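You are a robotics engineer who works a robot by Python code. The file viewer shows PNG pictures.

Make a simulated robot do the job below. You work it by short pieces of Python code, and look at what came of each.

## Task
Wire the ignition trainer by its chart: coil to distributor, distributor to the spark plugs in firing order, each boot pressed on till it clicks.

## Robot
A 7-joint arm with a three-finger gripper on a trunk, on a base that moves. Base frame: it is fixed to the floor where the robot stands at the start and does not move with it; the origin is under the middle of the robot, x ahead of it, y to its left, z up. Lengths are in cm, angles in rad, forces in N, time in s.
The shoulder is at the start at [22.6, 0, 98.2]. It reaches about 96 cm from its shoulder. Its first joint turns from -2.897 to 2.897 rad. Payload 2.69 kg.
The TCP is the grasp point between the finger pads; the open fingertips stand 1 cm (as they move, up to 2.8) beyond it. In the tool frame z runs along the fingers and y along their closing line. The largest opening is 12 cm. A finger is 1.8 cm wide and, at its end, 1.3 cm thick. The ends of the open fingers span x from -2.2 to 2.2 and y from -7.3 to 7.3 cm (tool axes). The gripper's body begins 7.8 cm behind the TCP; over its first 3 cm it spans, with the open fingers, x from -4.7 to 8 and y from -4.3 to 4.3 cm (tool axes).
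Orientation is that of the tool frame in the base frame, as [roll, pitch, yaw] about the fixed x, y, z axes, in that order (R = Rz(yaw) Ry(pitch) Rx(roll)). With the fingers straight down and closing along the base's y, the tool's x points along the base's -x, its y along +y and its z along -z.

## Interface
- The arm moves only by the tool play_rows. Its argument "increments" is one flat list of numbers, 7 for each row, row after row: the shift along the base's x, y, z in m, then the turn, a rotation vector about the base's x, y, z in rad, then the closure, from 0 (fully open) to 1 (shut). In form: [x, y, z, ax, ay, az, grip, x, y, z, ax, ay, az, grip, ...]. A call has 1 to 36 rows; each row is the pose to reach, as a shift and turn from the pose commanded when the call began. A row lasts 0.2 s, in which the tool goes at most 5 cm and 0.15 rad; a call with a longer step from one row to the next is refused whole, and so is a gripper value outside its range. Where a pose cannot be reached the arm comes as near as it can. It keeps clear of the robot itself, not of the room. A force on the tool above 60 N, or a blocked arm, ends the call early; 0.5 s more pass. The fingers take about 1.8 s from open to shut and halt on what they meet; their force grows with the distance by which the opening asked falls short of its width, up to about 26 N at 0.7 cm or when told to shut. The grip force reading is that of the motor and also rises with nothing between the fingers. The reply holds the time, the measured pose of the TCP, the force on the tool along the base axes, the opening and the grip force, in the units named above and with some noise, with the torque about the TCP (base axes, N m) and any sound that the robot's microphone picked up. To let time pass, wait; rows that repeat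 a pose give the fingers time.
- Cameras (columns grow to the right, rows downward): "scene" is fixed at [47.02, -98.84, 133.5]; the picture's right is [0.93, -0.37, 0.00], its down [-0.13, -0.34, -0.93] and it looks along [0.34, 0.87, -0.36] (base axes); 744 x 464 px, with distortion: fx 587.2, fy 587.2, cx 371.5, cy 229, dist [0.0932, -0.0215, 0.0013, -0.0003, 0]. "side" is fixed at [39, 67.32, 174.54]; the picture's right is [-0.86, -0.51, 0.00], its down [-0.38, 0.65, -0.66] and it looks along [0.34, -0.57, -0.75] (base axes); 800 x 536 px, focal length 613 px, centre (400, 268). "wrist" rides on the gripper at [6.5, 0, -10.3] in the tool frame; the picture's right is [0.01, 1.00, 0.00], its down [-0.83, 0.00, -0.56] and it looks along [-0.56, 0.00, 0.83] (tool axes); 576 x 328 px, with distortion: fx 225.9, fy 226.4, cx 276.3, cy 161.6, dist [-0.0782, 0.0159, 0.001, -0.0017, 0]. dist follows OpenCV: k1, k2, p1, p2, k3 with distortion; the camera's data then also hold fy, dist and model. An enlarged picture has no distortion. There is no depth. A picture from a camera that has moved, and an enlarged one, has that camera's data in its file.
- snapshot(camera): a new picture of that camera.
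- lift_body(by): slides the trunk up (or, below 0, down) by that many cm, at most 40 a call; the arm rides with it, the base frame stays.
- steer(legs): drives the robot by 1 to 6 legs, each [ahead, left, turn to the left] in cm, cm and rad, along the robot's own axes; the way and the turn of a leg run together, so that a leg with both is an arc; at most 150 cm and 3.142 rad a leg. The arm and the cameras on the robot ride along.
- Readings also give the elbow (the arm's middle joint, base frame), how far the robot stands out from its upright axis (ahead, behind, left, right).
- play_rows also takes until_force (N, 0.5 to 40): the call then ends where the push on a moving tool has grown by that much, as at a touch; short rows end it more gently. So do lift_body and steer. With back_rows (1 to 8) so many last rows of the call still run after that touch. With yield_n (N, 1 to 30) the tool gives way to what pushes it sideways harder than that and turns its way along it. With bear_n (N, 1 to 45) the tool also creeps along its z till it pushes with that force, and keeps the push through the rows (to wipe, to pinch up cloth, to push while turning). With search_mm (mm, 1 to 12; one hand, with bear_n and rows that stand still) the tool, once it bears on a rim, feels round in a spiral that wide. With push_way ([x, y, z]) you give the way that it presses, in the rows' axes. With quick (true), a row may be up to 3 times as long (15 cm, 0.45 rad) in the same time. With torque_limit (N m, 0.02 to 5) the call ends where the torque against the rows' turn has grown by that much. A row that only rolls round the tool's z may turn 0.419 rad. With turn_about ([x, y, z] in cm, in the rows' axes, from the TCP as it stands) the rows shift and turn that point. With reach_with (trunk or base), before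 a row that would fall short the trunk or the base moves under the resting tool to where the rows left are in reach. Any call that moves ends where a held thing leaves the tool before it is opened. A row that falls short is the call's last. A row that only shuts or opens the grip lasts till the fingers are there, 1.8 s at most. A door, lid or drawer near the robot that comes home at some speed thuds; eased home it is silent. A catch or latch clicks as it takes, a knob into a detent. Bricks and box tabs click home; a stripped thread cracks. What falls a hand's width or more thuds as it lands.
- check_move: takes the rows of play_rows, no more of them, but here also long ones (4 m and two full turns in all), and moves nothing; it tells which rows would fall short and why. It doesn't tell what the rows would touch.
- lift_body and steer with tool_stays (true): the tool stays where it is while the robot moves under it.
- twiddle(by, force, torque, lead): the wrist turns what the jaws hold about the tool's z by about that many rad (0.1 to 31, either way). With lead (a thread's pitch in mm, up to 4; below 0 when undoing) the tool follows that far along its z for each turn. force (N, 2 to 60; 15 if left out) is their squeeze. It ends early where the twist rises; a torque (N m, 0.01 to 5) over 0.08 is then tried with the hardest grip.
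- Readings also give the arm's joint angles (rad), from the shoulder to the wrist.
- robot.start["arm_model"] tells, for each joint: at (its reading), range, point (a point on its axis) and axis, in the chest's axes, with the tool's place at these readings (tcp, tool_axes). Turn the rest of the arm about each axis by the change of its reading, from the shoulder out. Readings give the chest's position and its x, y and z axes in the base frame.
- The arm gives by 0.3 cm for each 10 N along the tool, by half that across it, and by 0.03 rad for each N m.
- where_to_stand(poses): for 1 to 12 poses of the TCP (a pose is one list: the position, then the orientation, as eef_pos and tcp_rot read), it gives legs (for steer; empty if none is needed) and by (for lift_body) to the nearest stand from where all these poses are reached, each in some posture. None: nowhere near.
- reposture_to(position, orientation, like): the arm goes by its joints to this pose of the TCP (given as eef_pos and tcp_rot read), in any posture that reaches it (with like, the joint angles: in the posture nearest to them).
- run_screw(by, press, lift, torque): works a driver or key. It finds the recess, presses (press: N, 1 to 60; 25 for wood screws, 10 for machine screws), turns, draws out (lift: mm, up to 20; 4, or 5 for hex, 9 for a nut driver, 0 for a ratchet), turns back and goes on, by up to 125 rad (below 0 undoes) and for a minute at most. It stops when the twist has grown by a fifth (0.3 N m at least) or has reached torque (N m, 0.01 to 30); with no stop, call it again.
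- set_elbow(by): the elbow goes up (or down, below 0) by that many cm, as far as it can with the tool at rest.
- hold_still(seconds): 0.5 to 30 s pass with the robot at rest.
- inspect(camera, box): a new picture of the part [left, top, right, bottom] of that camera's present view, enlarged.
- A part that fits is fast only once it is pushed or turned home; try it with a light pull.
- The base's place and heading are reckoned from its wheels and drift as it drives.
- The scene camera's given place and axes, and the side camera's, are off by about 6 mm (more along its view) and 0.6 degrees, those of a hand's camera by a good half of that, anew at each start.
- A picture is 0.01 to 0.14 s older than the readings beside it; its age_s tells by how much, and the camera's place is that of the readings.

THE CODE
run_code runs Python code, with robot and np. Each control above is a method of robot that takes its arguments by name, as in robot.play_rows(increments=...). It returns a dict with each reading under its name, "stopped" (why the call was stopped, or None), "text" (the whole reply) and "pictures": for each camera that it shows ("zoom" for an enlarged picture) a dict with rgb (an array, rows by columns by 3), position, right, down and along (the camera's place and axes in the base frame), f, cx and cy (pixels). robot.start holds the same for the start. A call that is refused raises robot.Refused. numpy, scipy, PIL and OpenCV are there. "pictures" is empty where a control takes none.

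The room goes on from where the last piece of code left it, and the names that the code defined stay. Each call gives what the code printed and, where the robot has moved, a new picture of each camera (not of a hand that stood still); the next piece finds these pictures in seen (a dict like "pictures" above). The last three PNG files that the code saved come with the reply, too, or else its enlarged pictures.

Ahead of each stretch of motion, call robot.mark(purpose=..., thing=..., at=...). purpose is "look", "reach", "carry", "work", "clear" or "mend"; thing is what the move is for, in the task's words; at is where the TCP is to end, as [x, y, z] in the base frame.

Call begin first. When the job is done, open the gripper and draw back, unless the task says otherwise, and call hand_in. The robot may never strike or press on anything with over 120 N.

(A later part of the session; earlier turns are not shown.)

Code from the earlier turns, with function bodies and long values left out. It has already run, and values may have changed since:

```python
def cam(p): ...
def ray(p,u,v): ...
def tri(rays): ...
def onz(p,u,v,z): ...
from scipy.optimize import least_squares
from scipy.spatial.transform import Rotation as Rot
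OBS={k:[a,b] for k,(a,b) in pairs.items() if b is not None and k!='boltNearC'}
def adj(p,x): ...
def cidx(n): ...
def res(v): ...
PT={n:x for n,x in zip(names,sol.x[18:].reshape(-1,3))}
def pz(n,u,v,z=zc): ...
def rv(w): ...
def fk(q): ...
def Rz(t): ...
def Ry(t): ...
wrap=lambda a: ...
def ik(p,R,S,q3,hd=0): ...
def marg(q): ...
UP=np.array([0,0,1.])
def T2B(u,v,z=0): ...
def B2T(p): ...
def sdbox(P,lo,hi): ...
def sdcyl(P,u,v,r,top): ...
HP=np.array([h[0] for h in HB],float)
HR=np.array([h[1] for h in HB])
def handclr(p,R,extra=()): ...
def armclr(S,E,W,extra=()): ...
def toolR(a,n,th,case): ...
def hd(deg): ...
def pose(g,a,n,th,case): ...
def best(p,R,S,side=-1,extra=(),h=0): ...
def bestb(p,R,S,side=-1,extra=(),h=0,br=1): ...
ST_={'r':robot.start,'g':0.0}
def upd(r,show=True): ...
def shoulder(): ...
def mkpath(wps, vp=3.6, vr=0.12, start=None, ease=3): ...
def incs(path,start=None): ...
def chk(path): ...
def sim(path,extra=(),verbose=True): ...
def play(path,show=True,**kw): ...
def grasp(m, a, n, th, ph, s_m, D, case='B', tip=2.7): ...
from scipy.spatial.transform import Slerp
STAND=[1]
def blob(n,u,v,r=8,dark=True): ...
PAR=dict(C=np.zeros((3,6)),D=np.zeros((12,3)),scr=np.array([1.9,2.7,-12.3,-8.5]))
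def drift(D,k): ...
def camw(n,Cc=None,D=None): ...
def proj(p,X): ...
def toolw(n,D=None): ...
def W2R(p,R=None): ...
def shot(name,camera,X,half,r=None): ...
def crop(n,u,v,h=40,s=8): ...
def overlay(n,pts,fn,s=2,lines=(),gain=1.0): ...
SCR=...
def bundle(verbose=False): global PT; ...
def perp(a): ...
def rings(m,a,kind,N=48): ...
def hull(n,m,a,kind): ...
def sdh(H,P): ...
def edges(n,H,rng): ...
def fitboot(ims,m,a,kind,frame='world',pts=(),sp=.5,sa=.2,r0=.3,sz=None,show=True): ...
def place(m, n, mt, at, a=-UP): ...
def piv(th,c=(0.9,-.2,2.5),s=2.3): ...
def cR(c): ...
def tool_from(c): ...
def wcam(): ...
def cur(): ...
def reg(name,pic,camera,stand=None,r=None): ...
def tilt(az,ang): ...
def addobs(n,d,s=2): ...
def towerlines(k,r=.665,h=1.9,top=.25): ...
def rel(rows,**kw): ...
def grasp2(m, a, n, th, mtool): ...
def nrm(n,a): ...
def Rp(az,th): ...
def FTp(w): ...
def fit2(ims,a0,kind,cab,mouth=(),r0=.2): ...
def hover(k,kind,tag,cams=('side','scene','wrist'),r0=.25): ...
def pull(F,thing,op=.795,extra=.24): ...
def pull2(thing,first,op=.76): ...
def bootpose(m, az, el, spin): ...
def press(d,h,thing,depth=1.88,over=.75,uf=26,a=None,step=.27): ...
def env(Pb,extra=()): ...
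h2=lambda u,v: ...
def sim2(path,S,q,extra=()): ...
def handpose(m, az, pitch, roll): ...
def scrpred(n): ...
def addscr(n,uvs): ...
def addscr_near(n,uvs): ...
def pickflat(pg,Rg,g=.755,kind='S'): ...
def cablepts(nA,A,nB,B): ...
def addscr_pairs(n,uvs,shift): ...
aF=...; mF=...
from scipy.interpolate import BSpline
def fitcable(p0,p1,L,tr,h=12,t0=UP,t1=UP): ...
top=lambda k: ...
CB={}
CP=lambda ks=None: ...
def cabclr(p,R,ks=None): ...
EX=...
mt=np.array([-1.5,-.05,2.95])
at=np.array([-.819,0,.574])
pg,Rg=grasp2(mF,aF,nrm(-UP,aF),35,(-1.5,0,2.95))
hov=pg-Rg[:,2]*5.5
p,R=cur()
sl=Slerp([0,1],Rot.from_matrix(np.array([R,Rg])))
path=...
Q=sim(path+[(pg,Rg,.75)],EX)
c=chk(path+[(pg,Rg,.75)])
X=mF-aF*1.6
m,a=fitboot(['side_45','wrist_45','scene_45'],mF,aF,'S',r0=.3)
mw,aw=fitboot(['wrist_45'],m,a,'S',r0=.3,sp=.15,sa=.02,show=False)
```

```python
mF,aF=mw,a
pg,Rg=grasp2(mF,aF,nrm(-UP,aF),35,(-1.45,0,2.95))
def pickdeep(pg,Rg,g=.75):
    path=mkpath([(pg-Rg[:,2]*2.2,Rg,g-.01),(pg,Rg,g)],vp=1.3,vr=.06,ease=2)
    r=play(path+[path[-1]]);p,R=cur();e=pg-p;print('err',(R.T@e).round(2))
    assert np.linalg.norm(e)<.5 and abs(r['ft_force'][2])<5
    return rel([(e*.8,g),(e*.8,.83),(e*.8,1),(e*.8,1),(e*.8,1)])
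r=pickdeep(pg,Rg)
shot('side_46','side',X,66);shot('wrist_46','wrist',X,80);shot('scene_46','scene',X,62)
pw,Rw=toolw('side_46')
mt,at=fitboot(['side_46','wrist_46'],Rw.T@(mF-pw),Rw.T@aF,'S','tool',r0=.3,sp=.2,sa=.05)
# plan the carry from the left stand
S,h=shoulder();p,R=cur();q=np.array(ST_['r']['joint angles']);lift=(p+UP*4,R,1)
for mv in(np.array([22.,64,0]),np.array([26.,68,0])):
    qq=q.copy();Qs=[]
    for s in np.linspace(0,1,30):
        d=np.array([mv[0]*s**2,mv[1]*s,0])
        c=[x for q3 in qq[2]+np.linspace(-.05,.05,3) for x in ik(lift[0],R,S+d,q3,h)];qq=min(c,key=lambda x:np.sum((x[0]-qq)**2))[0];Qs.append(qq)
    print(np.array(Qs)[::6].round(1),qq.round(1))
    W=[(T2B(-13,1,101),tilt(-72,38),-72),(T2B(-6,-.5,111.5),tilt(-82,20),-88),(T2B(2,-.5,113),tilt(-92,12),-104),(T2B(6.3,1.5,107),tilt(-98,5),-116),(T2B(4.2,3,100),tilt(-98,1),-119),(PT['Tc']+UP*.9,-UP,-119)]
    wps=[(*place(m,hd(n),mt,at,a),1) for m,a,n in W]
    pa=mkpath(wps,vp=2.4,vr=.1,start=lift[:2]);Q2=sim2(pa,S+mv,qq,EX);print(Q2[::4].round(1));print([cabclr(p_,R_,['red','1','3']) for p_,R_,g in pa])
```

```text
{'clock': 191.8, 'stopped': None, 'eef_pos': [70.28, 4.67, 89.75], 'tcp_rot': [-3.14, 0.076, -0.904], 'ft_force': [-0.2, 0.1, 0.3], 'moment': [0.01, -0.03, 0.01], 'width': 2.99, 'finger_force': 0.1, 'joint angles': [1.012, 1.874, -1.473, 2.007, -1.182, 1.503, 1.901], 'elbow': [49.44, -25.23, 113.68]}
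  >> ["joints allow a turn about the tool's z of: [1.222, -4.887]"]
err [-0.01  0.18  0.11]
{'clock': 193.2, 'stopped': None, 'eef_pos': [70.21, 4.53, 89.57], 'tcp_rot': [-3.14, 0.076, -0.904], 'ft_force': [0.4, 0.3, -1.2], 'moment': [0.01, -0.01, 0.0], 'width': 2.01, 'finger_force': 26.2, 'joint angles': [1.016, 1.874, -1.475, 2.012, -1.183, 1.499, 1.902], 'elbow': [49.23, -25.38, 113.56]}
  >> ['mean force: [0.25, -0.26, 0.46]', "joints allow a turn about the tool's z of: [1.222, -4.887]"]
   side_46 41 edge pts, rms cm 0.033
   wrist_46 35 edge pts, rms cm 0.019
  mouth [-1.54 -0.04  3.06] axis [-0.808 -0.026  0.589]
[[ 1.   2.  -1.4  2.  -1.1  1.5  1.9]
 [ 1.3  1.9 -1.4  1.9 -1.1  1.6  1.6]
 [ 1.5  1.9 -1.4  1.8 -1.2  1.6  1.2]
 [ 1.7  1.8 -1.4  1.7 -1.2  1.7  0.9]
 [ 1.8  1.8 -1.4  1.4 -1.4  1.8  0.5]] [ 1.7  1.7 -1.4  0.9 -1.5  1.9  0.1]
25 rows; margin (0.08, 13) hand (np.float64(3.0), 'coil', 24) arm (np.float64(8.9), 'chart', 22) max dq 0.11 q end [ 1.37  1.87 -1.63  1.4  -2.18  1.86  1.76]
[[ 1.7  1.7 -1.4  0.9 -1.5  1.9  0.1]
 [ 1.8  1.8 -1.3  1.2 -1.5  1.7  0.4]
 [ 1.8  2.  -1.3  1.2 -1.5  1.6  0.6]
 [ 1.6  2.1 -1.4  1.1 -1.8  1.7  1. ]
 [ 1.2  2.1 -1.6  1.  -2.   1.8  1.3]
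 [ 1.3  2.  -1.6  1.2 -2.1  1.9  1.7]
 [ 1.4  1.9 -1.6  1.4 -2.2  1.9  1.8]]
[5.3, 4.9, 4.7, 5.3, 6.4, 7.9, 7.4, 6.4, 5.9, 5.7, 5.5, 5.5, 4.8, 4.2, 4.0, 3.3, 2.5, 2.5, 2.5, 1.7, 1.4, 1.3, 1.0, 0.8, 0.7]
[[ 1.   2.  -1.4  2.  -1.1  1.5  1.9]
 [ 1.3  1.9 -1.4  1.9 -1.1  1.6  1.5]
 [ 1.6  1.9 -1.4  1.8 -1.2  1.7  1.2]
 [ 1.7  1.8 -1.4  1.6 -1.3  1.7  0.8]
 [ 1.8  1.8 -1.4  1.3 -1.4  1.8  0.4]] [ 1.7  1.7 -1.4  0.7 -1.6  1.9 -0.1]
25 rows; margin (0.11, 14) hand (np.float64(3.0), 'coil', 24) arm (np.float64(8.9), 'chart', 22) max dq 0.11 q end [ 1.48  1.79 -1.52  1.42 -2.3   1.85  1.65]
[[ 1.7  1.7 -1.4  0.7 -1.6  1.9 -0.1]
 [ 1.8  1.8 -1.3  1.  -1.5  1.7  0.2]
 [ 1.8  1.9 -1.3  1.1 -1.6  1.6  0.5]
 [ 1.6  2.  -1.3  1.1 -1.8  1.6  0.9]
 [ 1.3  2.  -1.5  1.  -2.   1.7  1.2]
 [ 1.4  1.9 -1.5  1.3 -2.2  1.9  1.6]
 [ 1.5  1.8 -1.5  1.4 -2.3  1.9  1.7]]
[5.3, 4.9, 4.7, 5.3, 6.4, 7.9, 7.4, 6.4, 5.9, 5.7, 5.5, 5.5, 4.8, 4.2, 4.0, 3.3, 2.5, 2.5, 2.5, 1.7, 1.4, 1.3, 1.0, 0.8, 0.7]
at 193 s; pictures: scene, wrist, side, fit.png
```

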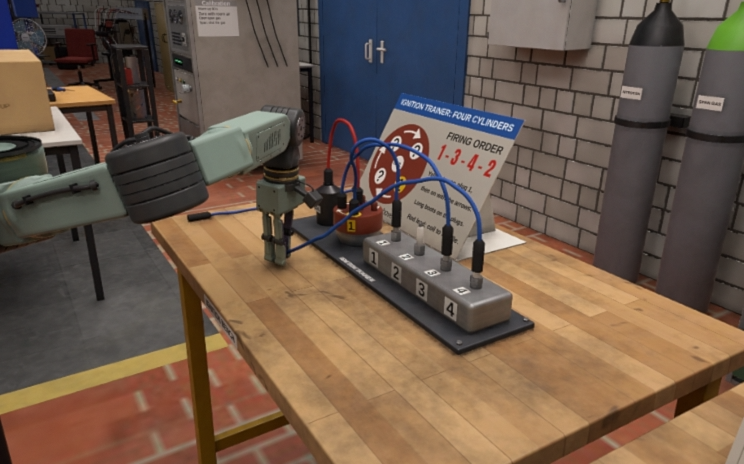

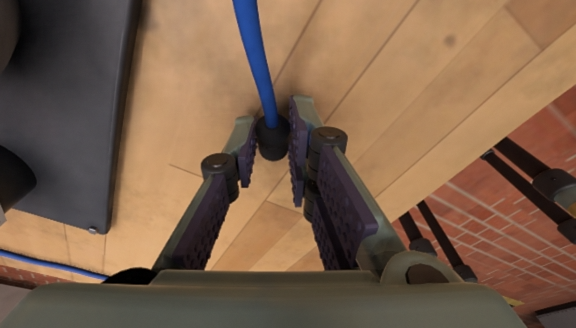

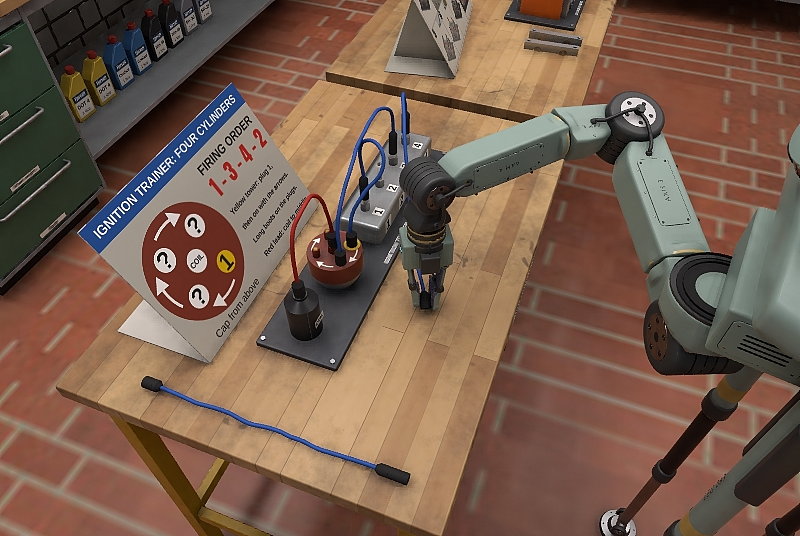

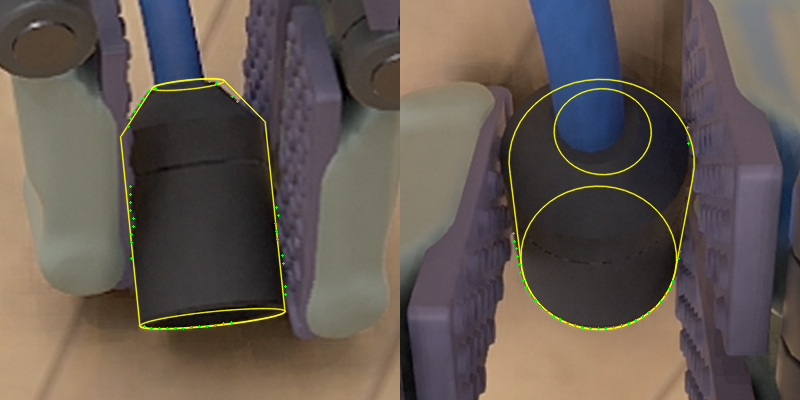

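```python
print('other table leg',pz('scene0',100,299,0),'bench leg',pz('scene0',190,275,82),'stand',pz('scene_35f',152,200,0))
w1=place(T2B(-15,1.5,93.5),hd(-70),mt,at,tilt(-68,38))
path=mkpath([(p+UP*2.5,R,1),(*w1,1)],vp=2,vr=.09,ease=2);Q=sim(path,EX);c=chk(path);print(c);assert c[0].startswith('every')
qq=Q[-1]
for d in np.r_[np.linspace([0,0,0],[9,60,0],20),np.linspace([9,60,0],[27,68,0],8)]:
    cc=[x for q3 in qq[2]+np.linspace(-.05,.05,3) for x in ik(w1[0],w1[1],S+d,q3,h)];qq=min(cc,key=lambda x:np.sum((x[0]-qq)**2))[0]
    if marg(qq)<.25:print(d.round(),qq.round(2))
print(qq.round(2))
robot.mark(purpose='carry',thing='plug 4 lead to the third tower',at=[float(x) for x in W2R(PT['Tc'])+np.array([.5,1.8,1.5])])
r=play(path)
r=upd(robot.steer(legs=[[9,60,0],[18,8,0]],tool_stays=True));STAND[0]=5;PAR['D'][5]=PAR['D'][4]
print(r['robot x, y, heading'])
```

```text
other table leg [ 23.87078247 182.9953559    0.        ] bench leg [54.24505683 14.93171749 82.        ] stand [ 54.26551883 330.3154237    0.        ]
8 rows; margin (0.19, 5) hand (np.float64(7.0), 'table', 0) arm (np.float64(16.1), 't1', 0) max dq 0.06 q end [ 0.81  1.97 -1.38  1.94 -1.34  1.79  2.17]
['every row is in reach']
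[0. 0. 0.] [ 0.81  1.97 -1.38  1.94 -1.34  1.79  2.17]
[0. 3. 0.] [ 0.91  1.99 -1.38  1.98 -1.32  1.75  2.11]
[1. 6. 0.] [ 1.01  2.02 -1.38  2.01 -1.31  1.71  2.05]
[1. 9. 0.] [ 1.1   2.04 -1.38  2.03 -1.31  1.67  1.98]
[ 2. 13.  0.] [ 1.19  2.05 -1.38  2.04 -1.31  1.64  1.9 ]
[ 2. 16.  0.] [ 1.28  2.06 -1.38  2.05 -1.31  1.61  1.83]
[ 3. 19.  0.] [ 1.36  2.06 -1.38  2.05 -1.32  1.6   1.75]
[ 3. 22.  0.] [ 1.42  2.04 -1.38  2.03 -1.34  1.58  1.67]
[ 4. 25.  0.] [ 1.48  2.03 -1.38  2.02 -1.35  1.58  1.59]
[ 4. 28.  0.] [ 1.54  2.   -1.38  1.99 -1.38  1.58  1.51]
[ 5. 32.  0.] [ 1.58  1.97 -1.38  1.95 -1.4   1.59  1.43]
[ 5. 35.  0.] [ 1.62  1.95 -1.38  1.91 -1.43  1.6   1.35]
[ 6. 38.  0.] [ 1.64  1.92 -1.38  1.86 -1.46  1.6   1.27]
[ 1.97  1.77 -1.38  1.28 -1.56  1.57  0.35]
{'clock': 195.3, 'stopped': None, 'eef_pos': [72.61, 6.03, 96.76], 'tcp_rot': [3.112, -0.268, -1.019], 'ft_force': [-0.3, 0.1, 0.5], 'moment': [0.05, 0.01, 0.0], 'width': 2.01, 'finger_force': 26.1, 'joint angles': [0.838, 2.012, -1.401, 1.953, -1.307, 1.73, 2.157], 'elbow': [52.13, -19.78, 118.25]}
  >> ["joints allow a turn about the tool's z of: [0.873, -5.061]"]
{'clock': 211.9, 'stopped': None, 'eef_pos': [72.32, 5.29, 96.82], 'tcp_rot': [3.105, -0.274, -1.016], 'ft_force': [-0.3, 0.3, -0.6], 'moment': [0.03, -0.03, -0.02], 'width': 2.01, 'finger_force': 26.0, 'joint angles': [1.984, 1.731, -1.319, 1.319, -1.611, 1.611, 0.368], 'elbow': [44.04, 34.31, 109.15]}
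[32.47, 68.51, 0.002]
at 212 s; pictures: scene, wrist, side
```

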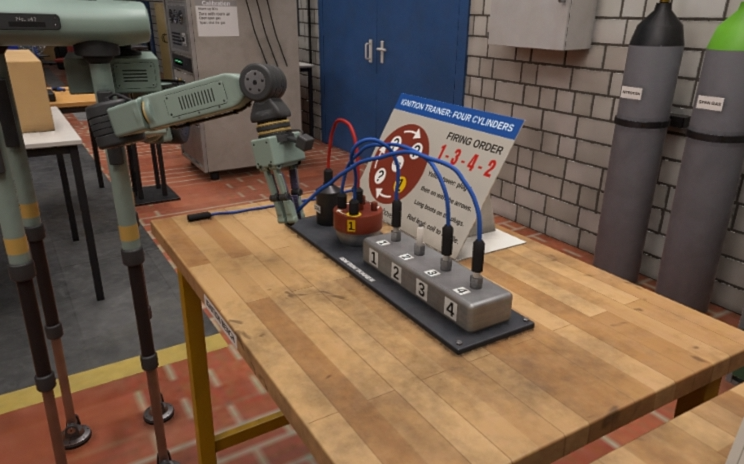

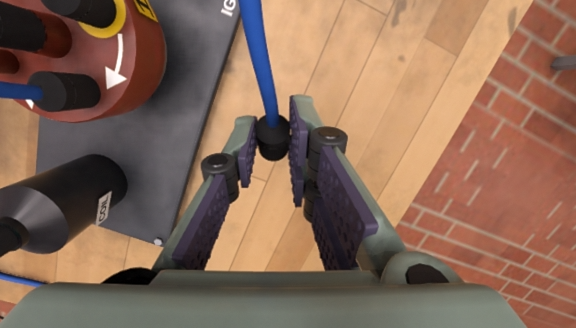

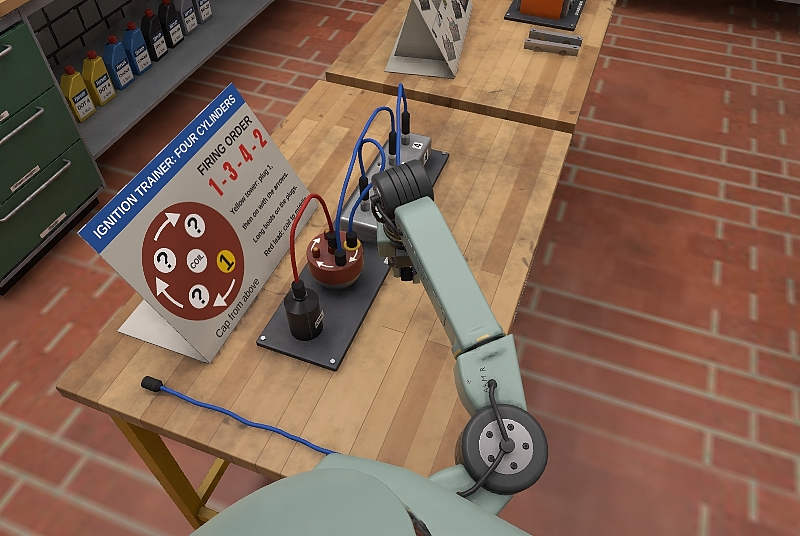

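```python
import inspect as _i
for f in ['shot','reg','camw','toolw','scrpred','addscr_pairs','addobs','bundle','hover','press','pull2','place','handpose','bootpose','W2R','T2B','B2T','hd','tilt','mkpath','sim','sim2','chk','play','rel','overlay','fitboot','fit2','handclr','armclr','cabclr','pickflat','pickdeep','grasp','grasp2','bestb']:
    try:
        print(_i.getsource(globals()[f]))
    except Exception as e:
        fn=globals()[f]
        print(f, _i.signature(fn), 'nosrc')
```

```text
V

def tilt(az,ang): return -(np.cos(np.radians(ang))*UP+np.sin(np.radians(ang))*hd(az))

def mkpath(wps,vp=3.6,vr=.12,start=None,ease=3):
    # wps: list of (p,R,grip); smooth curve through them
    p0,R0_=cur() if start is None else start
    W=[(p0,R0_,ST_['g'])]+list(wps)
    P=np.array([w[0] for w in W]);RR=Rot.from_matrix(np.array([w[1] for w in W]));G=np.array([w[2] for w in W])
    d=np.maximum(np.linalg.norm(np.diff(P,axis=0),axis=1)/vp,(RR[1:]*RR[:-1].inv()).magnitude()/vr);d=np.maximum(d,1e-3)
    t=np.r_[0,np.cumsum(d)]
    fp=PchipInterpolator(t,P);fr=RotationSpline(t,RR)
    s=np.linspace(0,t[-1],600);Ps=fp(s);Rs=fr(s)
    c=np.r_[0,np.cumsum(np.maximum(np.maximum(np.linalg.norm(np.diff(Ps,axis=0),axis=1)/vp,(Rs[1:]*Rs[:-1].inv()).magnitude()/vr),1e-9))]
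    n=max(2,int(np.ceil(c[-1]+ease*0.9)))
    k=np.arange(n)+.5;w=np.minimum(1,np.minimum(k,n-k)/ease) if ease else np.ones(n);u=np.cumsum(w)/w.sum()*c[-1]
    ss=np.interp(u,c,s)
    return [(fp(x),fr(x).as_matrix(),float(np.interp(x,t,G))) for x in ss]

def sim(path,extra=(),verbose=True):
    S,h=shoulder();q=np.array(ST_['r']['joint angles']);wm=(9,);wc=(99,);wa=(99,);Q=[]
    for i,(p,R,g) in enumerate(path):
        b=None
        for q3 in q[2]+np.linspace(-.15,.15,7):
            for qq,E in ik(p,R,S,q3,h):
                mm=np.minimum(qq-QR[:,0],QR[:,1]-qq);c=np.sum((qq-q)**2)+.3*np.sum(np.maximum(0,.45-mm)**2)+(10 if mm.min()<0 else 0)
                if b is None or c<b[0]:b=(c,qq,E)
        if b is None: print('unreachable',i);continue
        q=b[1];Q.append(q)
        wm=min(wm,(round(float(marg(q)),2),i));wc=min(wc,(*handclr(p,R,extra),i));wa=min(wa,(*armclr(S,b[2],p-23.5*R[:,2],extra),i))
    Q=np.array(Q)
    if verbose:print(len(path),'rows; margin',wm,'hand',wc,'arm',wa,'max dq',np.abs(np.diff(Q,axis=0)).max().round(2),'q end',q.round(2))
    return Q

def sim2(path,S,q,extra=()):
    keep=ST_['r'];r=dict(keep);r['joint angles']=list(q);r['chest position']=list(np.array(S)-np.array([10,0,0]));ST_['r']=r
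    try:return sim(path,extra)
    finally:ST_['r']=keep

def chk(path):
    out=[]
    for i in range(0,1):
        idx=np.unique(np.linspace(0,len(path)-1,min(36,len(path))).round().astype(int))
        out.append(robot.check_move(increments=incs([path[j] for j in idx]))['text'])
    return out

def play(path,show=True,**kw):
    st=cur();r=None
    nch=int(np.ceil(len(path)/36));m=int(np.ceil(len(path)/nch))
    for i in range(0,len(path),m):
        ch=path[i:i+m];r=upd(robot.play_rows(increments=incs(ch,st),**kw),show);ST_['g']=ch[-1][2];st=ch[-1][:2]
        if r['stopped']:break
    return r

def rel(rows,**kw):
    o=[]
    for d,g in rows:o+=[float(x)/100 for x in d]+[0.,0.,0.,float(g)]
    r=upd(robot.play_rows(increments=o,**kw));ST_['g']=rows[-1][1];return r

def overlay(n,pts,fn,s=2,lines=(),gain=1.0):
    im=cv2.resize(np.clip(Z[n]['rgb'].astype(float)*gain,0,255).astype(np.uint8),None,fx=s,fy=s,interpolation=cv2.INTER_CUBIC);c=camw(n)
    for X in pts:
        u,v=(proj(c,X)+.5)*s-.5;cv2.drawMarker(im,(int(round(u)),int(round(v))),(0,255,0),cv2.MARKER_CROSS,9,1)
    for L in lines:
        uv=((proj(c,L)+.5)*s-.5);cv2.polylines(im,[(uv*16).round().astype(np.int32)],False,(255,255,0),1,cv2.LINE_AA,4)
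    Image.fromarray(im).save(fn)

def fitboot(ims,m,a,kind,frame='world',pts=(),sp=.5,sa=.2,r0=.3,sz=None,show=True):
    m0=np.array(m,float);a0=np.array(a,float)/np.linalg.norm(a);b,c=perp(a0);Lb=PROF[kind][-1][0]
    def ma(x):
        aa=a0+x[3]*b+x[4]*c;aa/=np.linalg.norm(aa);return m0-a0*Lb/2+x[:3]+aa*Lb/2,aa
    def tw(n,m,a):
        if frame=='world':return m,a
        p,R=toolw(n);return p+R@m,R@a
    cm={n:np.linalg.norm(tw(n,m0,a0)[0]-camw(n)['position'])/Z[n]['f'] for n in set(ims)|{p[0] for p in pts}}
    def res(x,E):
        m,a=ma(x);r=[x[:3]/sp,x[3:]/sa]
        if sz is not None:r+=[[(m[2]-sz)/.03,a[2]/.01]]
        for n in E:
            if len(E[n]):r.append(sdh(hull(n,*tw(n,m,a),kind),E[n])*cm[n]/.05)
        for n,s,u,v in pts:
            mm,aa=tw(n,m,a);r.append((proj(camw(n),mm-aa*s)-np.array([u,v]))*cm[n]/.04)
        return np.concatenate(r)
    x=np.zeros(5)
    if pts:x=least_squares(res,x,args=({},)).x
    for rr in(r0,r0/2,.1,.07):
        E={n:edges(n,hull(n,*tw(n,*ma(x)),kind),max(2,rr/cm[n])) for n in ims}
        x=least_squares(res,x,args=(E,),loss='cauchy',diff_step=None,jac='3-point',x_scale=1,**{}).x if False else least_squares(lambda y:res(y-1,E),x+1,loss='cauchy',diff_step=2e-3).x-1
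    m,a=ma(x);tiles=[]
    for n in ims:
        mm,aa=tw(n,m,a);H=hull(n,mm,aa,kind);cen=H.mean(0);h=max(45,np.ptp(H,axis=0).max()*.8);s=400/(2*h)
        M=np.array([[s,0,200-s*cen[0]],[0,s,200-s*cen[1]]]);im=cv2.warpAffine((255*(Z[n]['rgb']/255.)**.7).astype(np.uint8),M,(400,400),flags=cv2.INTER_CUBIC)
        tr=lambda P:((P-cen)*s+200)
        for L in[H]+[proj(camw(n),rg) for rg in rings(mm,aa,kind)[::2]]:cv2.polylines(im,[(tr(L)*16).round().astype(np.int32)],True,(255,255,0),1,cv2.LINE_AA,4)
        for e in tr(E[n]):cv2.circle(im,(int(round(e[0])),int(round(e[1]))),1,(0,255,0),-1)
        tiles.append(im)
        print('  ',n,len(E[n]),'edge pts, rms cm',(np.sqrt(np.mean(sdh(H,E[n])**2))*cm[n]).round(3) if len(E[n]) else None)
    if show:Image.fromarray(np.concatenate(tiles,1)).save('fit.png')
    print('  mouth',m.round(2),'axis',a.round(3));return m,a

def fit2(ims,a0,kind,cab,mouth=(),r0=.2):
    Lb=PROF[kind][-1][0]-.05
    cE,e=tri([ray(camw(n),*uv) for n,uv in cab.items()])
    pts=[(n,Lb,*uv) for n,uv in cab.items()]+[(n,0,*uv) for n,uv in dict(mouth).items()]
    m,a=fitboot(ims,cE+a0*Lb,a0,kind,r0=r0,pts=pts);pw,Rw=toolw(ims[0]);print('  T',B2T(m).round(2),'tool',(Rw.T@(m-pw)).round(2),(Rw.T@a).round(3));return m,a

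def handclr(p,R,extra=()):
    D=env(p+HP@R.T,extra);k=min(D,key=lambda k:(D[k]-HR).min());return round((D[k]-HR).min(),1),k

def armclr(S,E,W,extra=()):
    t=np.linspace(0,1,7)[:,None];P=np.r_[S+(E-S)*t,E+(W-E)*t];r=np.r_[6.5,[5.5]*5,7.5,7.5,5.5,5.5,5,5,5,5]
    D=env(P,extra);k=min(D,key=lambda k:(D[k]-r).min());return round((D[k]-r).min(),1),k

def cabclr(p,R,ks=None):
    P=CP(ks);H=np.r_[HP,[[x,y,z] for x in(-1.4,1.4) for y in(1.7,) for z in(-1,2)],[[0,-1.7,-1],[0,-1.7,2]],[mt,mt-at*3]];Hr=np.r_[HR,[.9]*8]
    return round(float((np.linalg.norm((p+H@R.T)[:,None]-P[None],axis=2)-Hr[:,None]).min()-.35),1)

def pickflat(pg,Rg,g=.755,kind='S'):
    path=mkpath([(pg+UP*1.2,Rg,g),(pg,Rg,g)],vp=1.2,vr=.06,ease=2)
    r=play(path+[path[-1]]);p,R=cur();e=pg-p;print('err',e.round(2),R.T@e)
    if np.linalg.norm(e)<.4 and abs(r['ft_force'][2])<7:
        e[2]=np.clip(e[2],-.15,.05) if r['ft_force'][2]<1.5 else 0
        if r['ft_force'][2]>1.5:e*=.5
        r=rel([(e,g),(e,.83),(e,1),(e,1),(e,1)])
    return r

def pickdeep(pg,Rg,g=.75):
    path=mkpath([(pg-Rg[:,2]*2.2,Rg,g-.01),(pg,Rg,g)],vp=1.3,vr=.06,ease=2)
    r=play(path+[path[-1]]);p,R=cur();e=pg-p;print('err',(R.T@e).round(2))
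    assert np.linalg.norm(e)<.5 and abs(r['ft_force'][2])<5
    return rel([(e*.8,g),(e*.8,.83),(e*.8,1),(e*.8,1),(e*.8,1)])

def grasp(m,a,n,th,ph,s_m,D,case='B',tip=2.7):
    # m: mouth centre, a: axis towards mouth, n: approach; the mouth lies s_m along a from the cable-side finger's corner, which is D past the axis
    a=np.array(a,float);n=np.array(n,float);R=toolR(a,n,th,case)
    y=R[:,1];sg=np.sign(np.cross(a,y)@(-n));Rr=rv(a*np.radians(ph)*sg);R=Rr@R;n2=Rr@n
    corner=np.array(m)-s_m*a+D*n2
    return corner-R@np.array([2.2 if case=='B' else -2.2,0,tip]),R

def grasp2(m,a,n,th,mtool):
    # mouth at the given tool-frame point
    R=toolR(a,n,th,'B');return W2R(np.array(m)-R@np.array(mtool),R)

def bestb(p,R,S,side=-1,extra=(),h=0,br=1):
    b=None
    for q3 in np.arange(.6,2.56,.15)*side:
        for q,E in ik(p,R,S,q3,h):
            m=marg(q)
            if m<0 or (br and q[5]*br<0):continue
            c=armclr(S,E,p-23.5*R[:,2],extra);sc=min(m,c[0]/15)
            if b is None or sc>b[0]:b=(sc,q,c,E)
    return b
at 212 s; pictures: none, as the robot has not moved
```

```python
p,R=cur();Rd,td=drift(PAR['D'],5);pw=Rd@p+td;Rw=Rd@R
shot('scene_47h','scene',pw-Rw[:,2]*8,62)
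shot('side_47h','side',pw-Rw[:,2]*6,80)
reg('wrist_47f',robot.snapshot(camera='wrist')['pictures']['wrist'],'wrist')
P=scrpred('scene_47h')
print([(s,(proj(camw('scene_47h'),x)).round(1)) for s,x in P])
overlay('scene_47h',[x for s,x in P],'a.png',s=2,gain=1.2)
overlay('side_47h',[x for s,x in scrpred('side_47h')],'b.png',s=2,gain=1.2)
overlay('wrist_47f',[PT[k] for k in PT],'c.png',s=2,gain=1.2)
print({k:v.round(2) for k,v in PT.items()})
print(SCR[-8:]); print({k:len(v) for k,v in OBS.items()})
```

```text
[((1, 1, 0), array([273.2,  92.5])), ((1, 1, 1), array([299.5, 210.9])), ((-1, 1, 0), array([199.1, 107.2])), ((-1, 1, 1), array([225.3, 223.2]))]
Traceback (most recent call last):
  File "code89", line 9, in <module>
    overlay('wrist_47f',[PT[k] for k in PT],'c.png',s=2,gain=1.2)
    ~~~~~~~^^^^^^^^^^^^^^^^^^^^^^^^^^^^^^^^^^^^^^^^^^^^^^^^^^^^^^
  File "code16", line 10, in overlay
    u,v=(proj(c,X)+.5)*s-.5;cv2.drawMarker(im,(int(round(u)),int(round(v))),(0,255,0),cv2.MARKER_CROSS,9,1)
                            ~~~~~~~~~~~~~~^^^^^^^^^^^^^^^^^^^^^^^^^^^^^^^^^^^^^^^^^^^^^^^^^^^^^^^^^^^^^^^^^
cv2.error: OpenCV(4.12.0) :-1: error: (-5:Bad argument) in function 'drawMarker'
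> Overload resolution failed:
>  - Can't parse 'position'. Sequence item with index 1 has a wrong type
>  - Can't parse 'position'. Sequence item with index 1 has a wrong type
at 212 s; pictures: a.png, b.png
```

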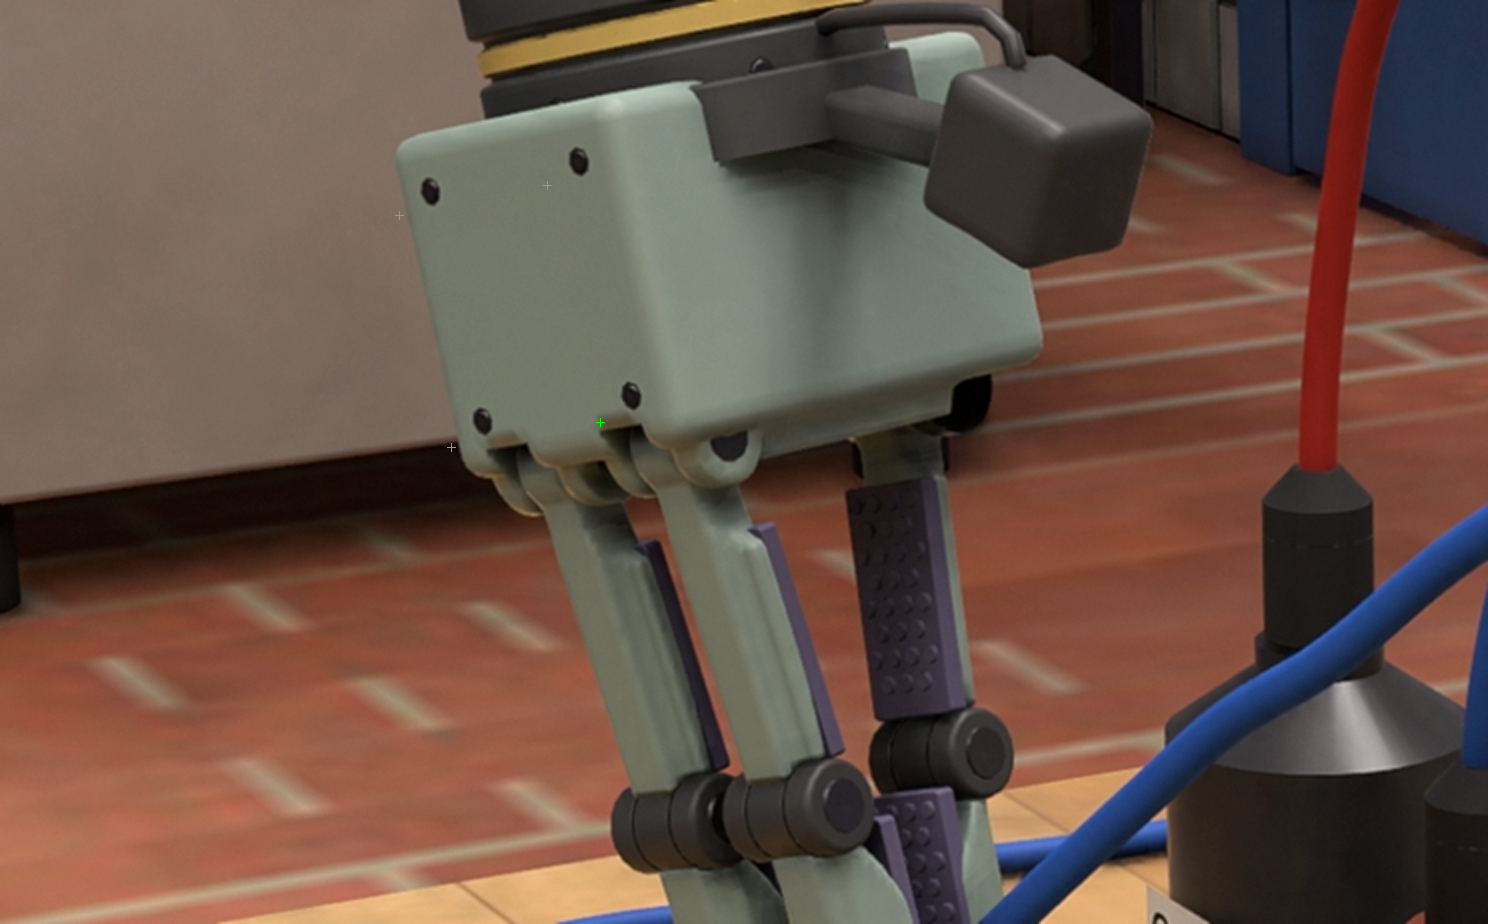

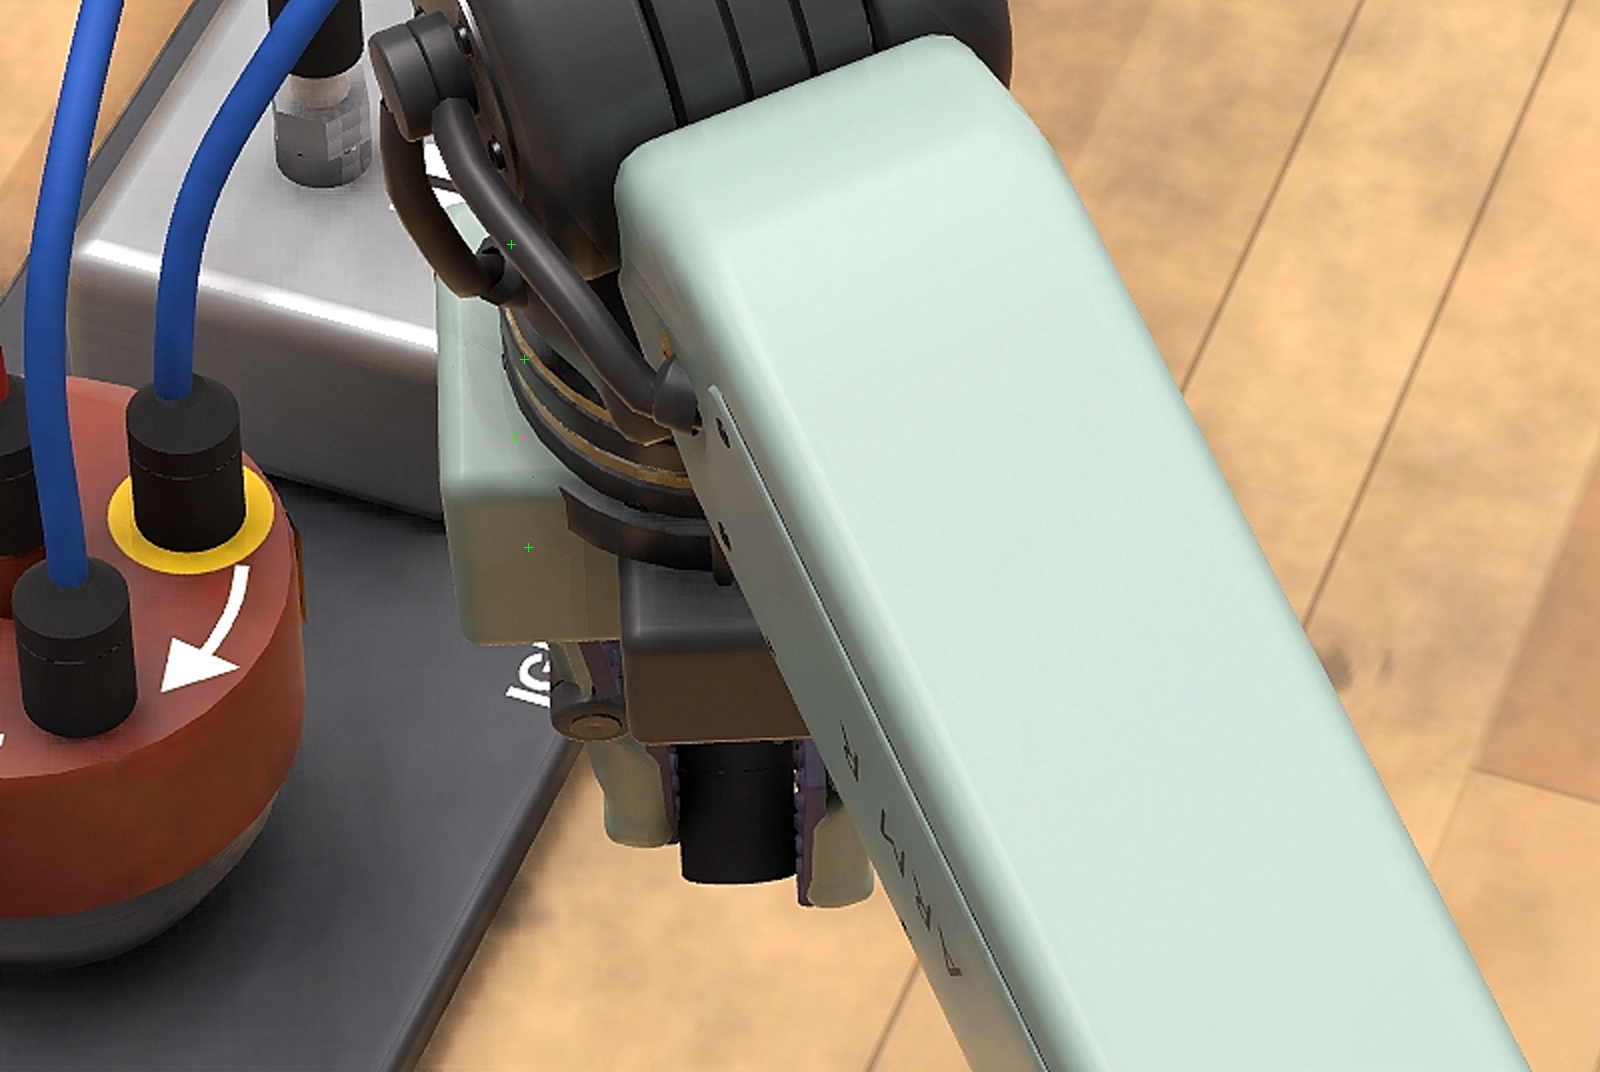

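```python
uvs=[((u+.5)/2-.5,(v+.5)/2-.5) for u,v in [(578,161),(630.5,395),(430,191),(483,421)]]
addscr_pairs('scene_47h',uvs,(15.7,-12.7))
c=camw('wrist_47f')
vis=[k for k in PT if (PT[k]-c['position'])@c['along']>5 and np.all(np.abs(proj(c,PT[k]))<2000)]
print([(k,proj(c,PT[k]).round()) for k in vis])
overlay('wrist_47f',[PT[k] for k in vis],'c.png',s=2,gain=1.2)
print({k:v.round(2) for k,v in PT.items()})
print({k:len(v) for k,v in OBS.items()})
reg('scene_47f',robot.snapshot(camera='scene')['pictures']['scene'],'scene');reg('side_47f',robot.snapshot(camera='side')['pictures']['side'],'side')
overlay('scene_47f',[],'a.png',s=2);overlay('side_47f',[],'b.png',s=2)
```

```text
[('coil', array([-49., 268.])), ('T1', array([50., 14.])), ('Tb', array([ 42., 106.])), ('Tc', array([-54.,  73.])), ('Td', array([-68., -35.])), ('Tm', array([-41.,  38.])), ('L1Lc', array([228., 347.])), ('L2Sm', array([273., 337.])), ('L2Sc', array([282., 322.])), ('L2Lc', array([476., -32.])), ('L3Lc', array([413.,  11.])), ('L4Sc', array([306., 111.])), ('chartBR', array([-136., -421.])), ('L1Lm', array([262., 352.])), ('L2Lm2', array([532., -70.])), ('L2Lc2', array([521., -72.]))]
{'coil': array([85.55, 20.87, 98.22]), 'T1': array([85.7 ,  5.35, 95.98]), 'Tb': array([84.9 , 10.07, 95.98]), 'Tc': array([89.67, 10.88, 95.97]), 'Td': array([90.4 ,  6.11, 95.98]), 'Tm': array([87.66,  8.11, 97.37]), 'P1': array([89.94, -5.67, 98.06]), 'P2': array([ 91.16, -13.09,  98.06]), 'P3': array([ 92.37, -20.49,  98.06]), 'P4': array([ 93.59, -27.91,  98.06]), 'boltNear4': array([ 87.18, -34.45,  87.61]), 'L1Lc': array([61.66, 36.4 , 86.96]), 'L2Sm': array([57.12, 31.29, 86.96]), 'L2Sc': array([57.64, 28.1 , 87.  ]), 'L2Lc': array([ 64.6 , -15.15,  87.  ]), 'L3Lc': array([67.21, -9.36, 86.98]), 'L4Sc': array([70.53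,  3.01, 87.01]), 'L4Lc': array([ 81.92, -45.42,  86.96]), 'L3Sc': array([ 72.32, -40.55,  87.09]), 'R1c': array([105.47, -13.47,  87.02]), 'R2c': array([108.03, -43.14,  87.03]), 'chartTL': array([110.43,  37.23, 112.42]), 'chartTR': array([117.27,  -4.18, 112.42]), 'chartBR': array([102.7 ,  -6.48,  86.18]), 'L1Lm': array([56.52, 35.49, 86.69]), 'R2m': array([108.36, -46.38,  87.01]), 'L2Lm2': array([ 62.29, -19.88,  86.69]), 'L2Lc2': array([ 64.79, -16.38,  89.7 ])}
{'coil': 2, 'T1': 4, 'Tb': 4, 'Tc': 4, 'Td': 4, 'Tm': 4, 'P1': 3, 'P2': 3, 'P3': 3, 'P4': 2, 'boltNear4': 2, 'L1Lc': 4, 'L2Sm': 4, 'L2Sc': 5, 'L2Lc': 2, 'L3Lc': 3, 'L4Sc': 2, 'L4Lc': 3, 'L3Sc': 2, 'R1c': 2, 'R2c': 5, 'chartTL': 2, 'chartTR': 2, 'chartBR': 2, 'L1Lm': 4, 'R2m': 3, 'L2Lm2': 2, 'L2Lc2': 3}
at 212 s; pictures: c.png, a.png, b.png
```

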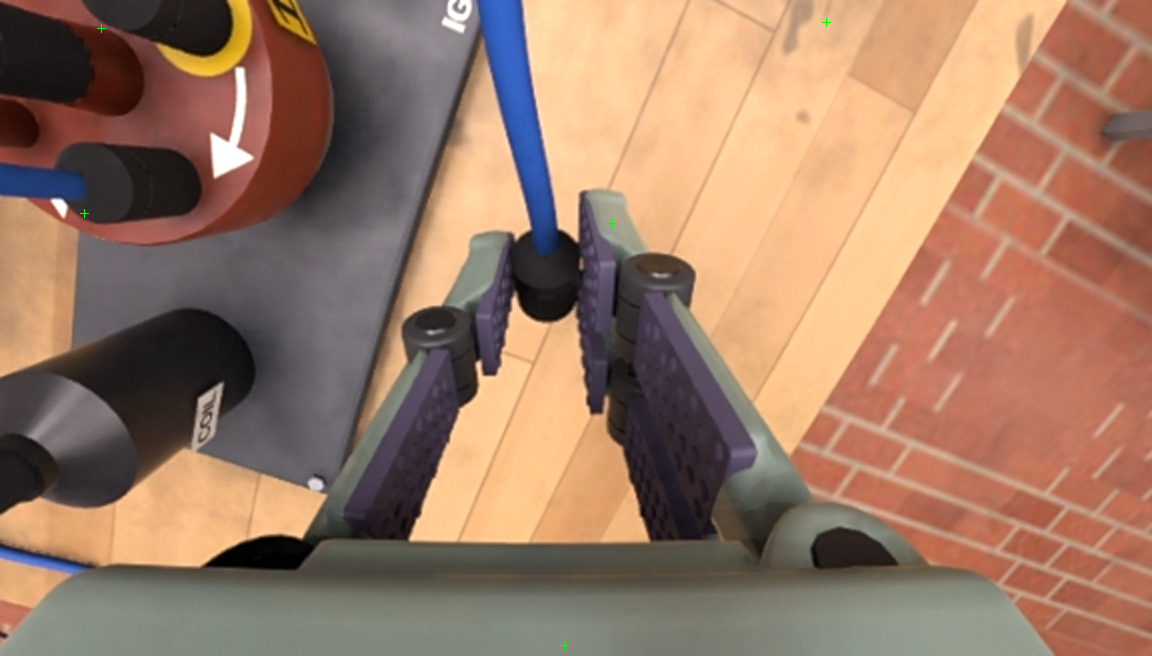

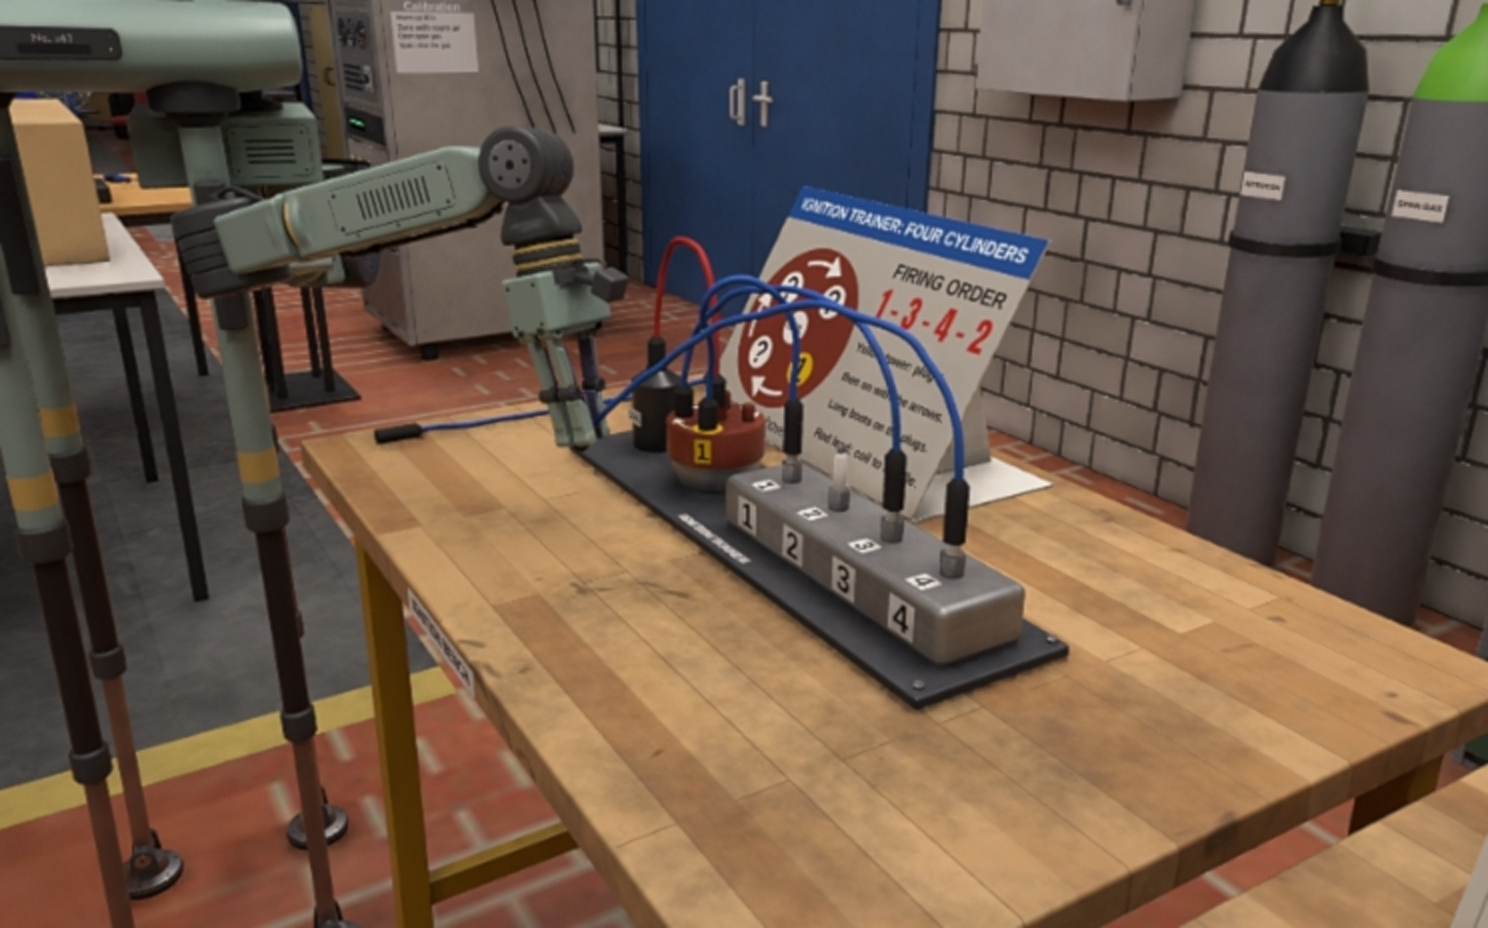

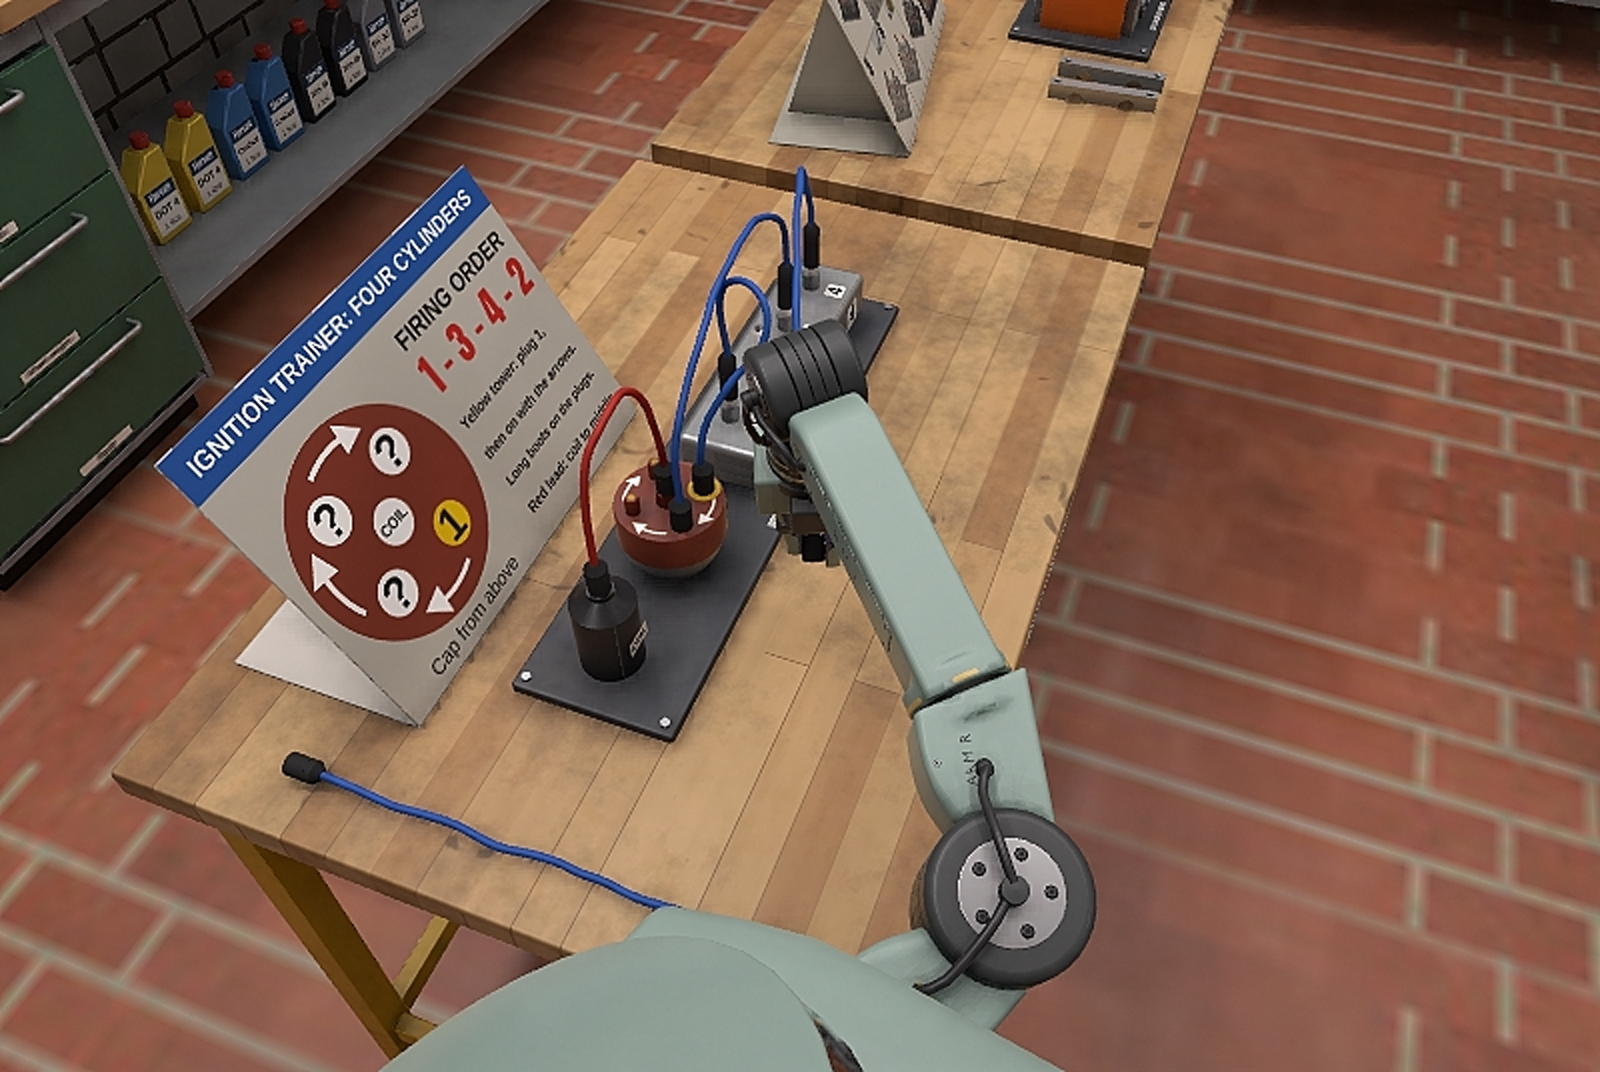

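```python
Xb=T2B(-7.2,17.7,87.6)
shot('side_47b','side',Xb,60);shot('wrist_47b','wrist',Xb,50)
overlay('side_47b',[Xb],'a.png',s=2);overlay('wrist_47b',[Xb],'b.png',s=2)
print(B2T(PT['boltNear4']))
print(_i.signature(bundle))
```

```text
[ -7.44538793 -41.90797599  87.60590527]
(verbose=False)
at 212 s; pictures: a.png, b.png
```

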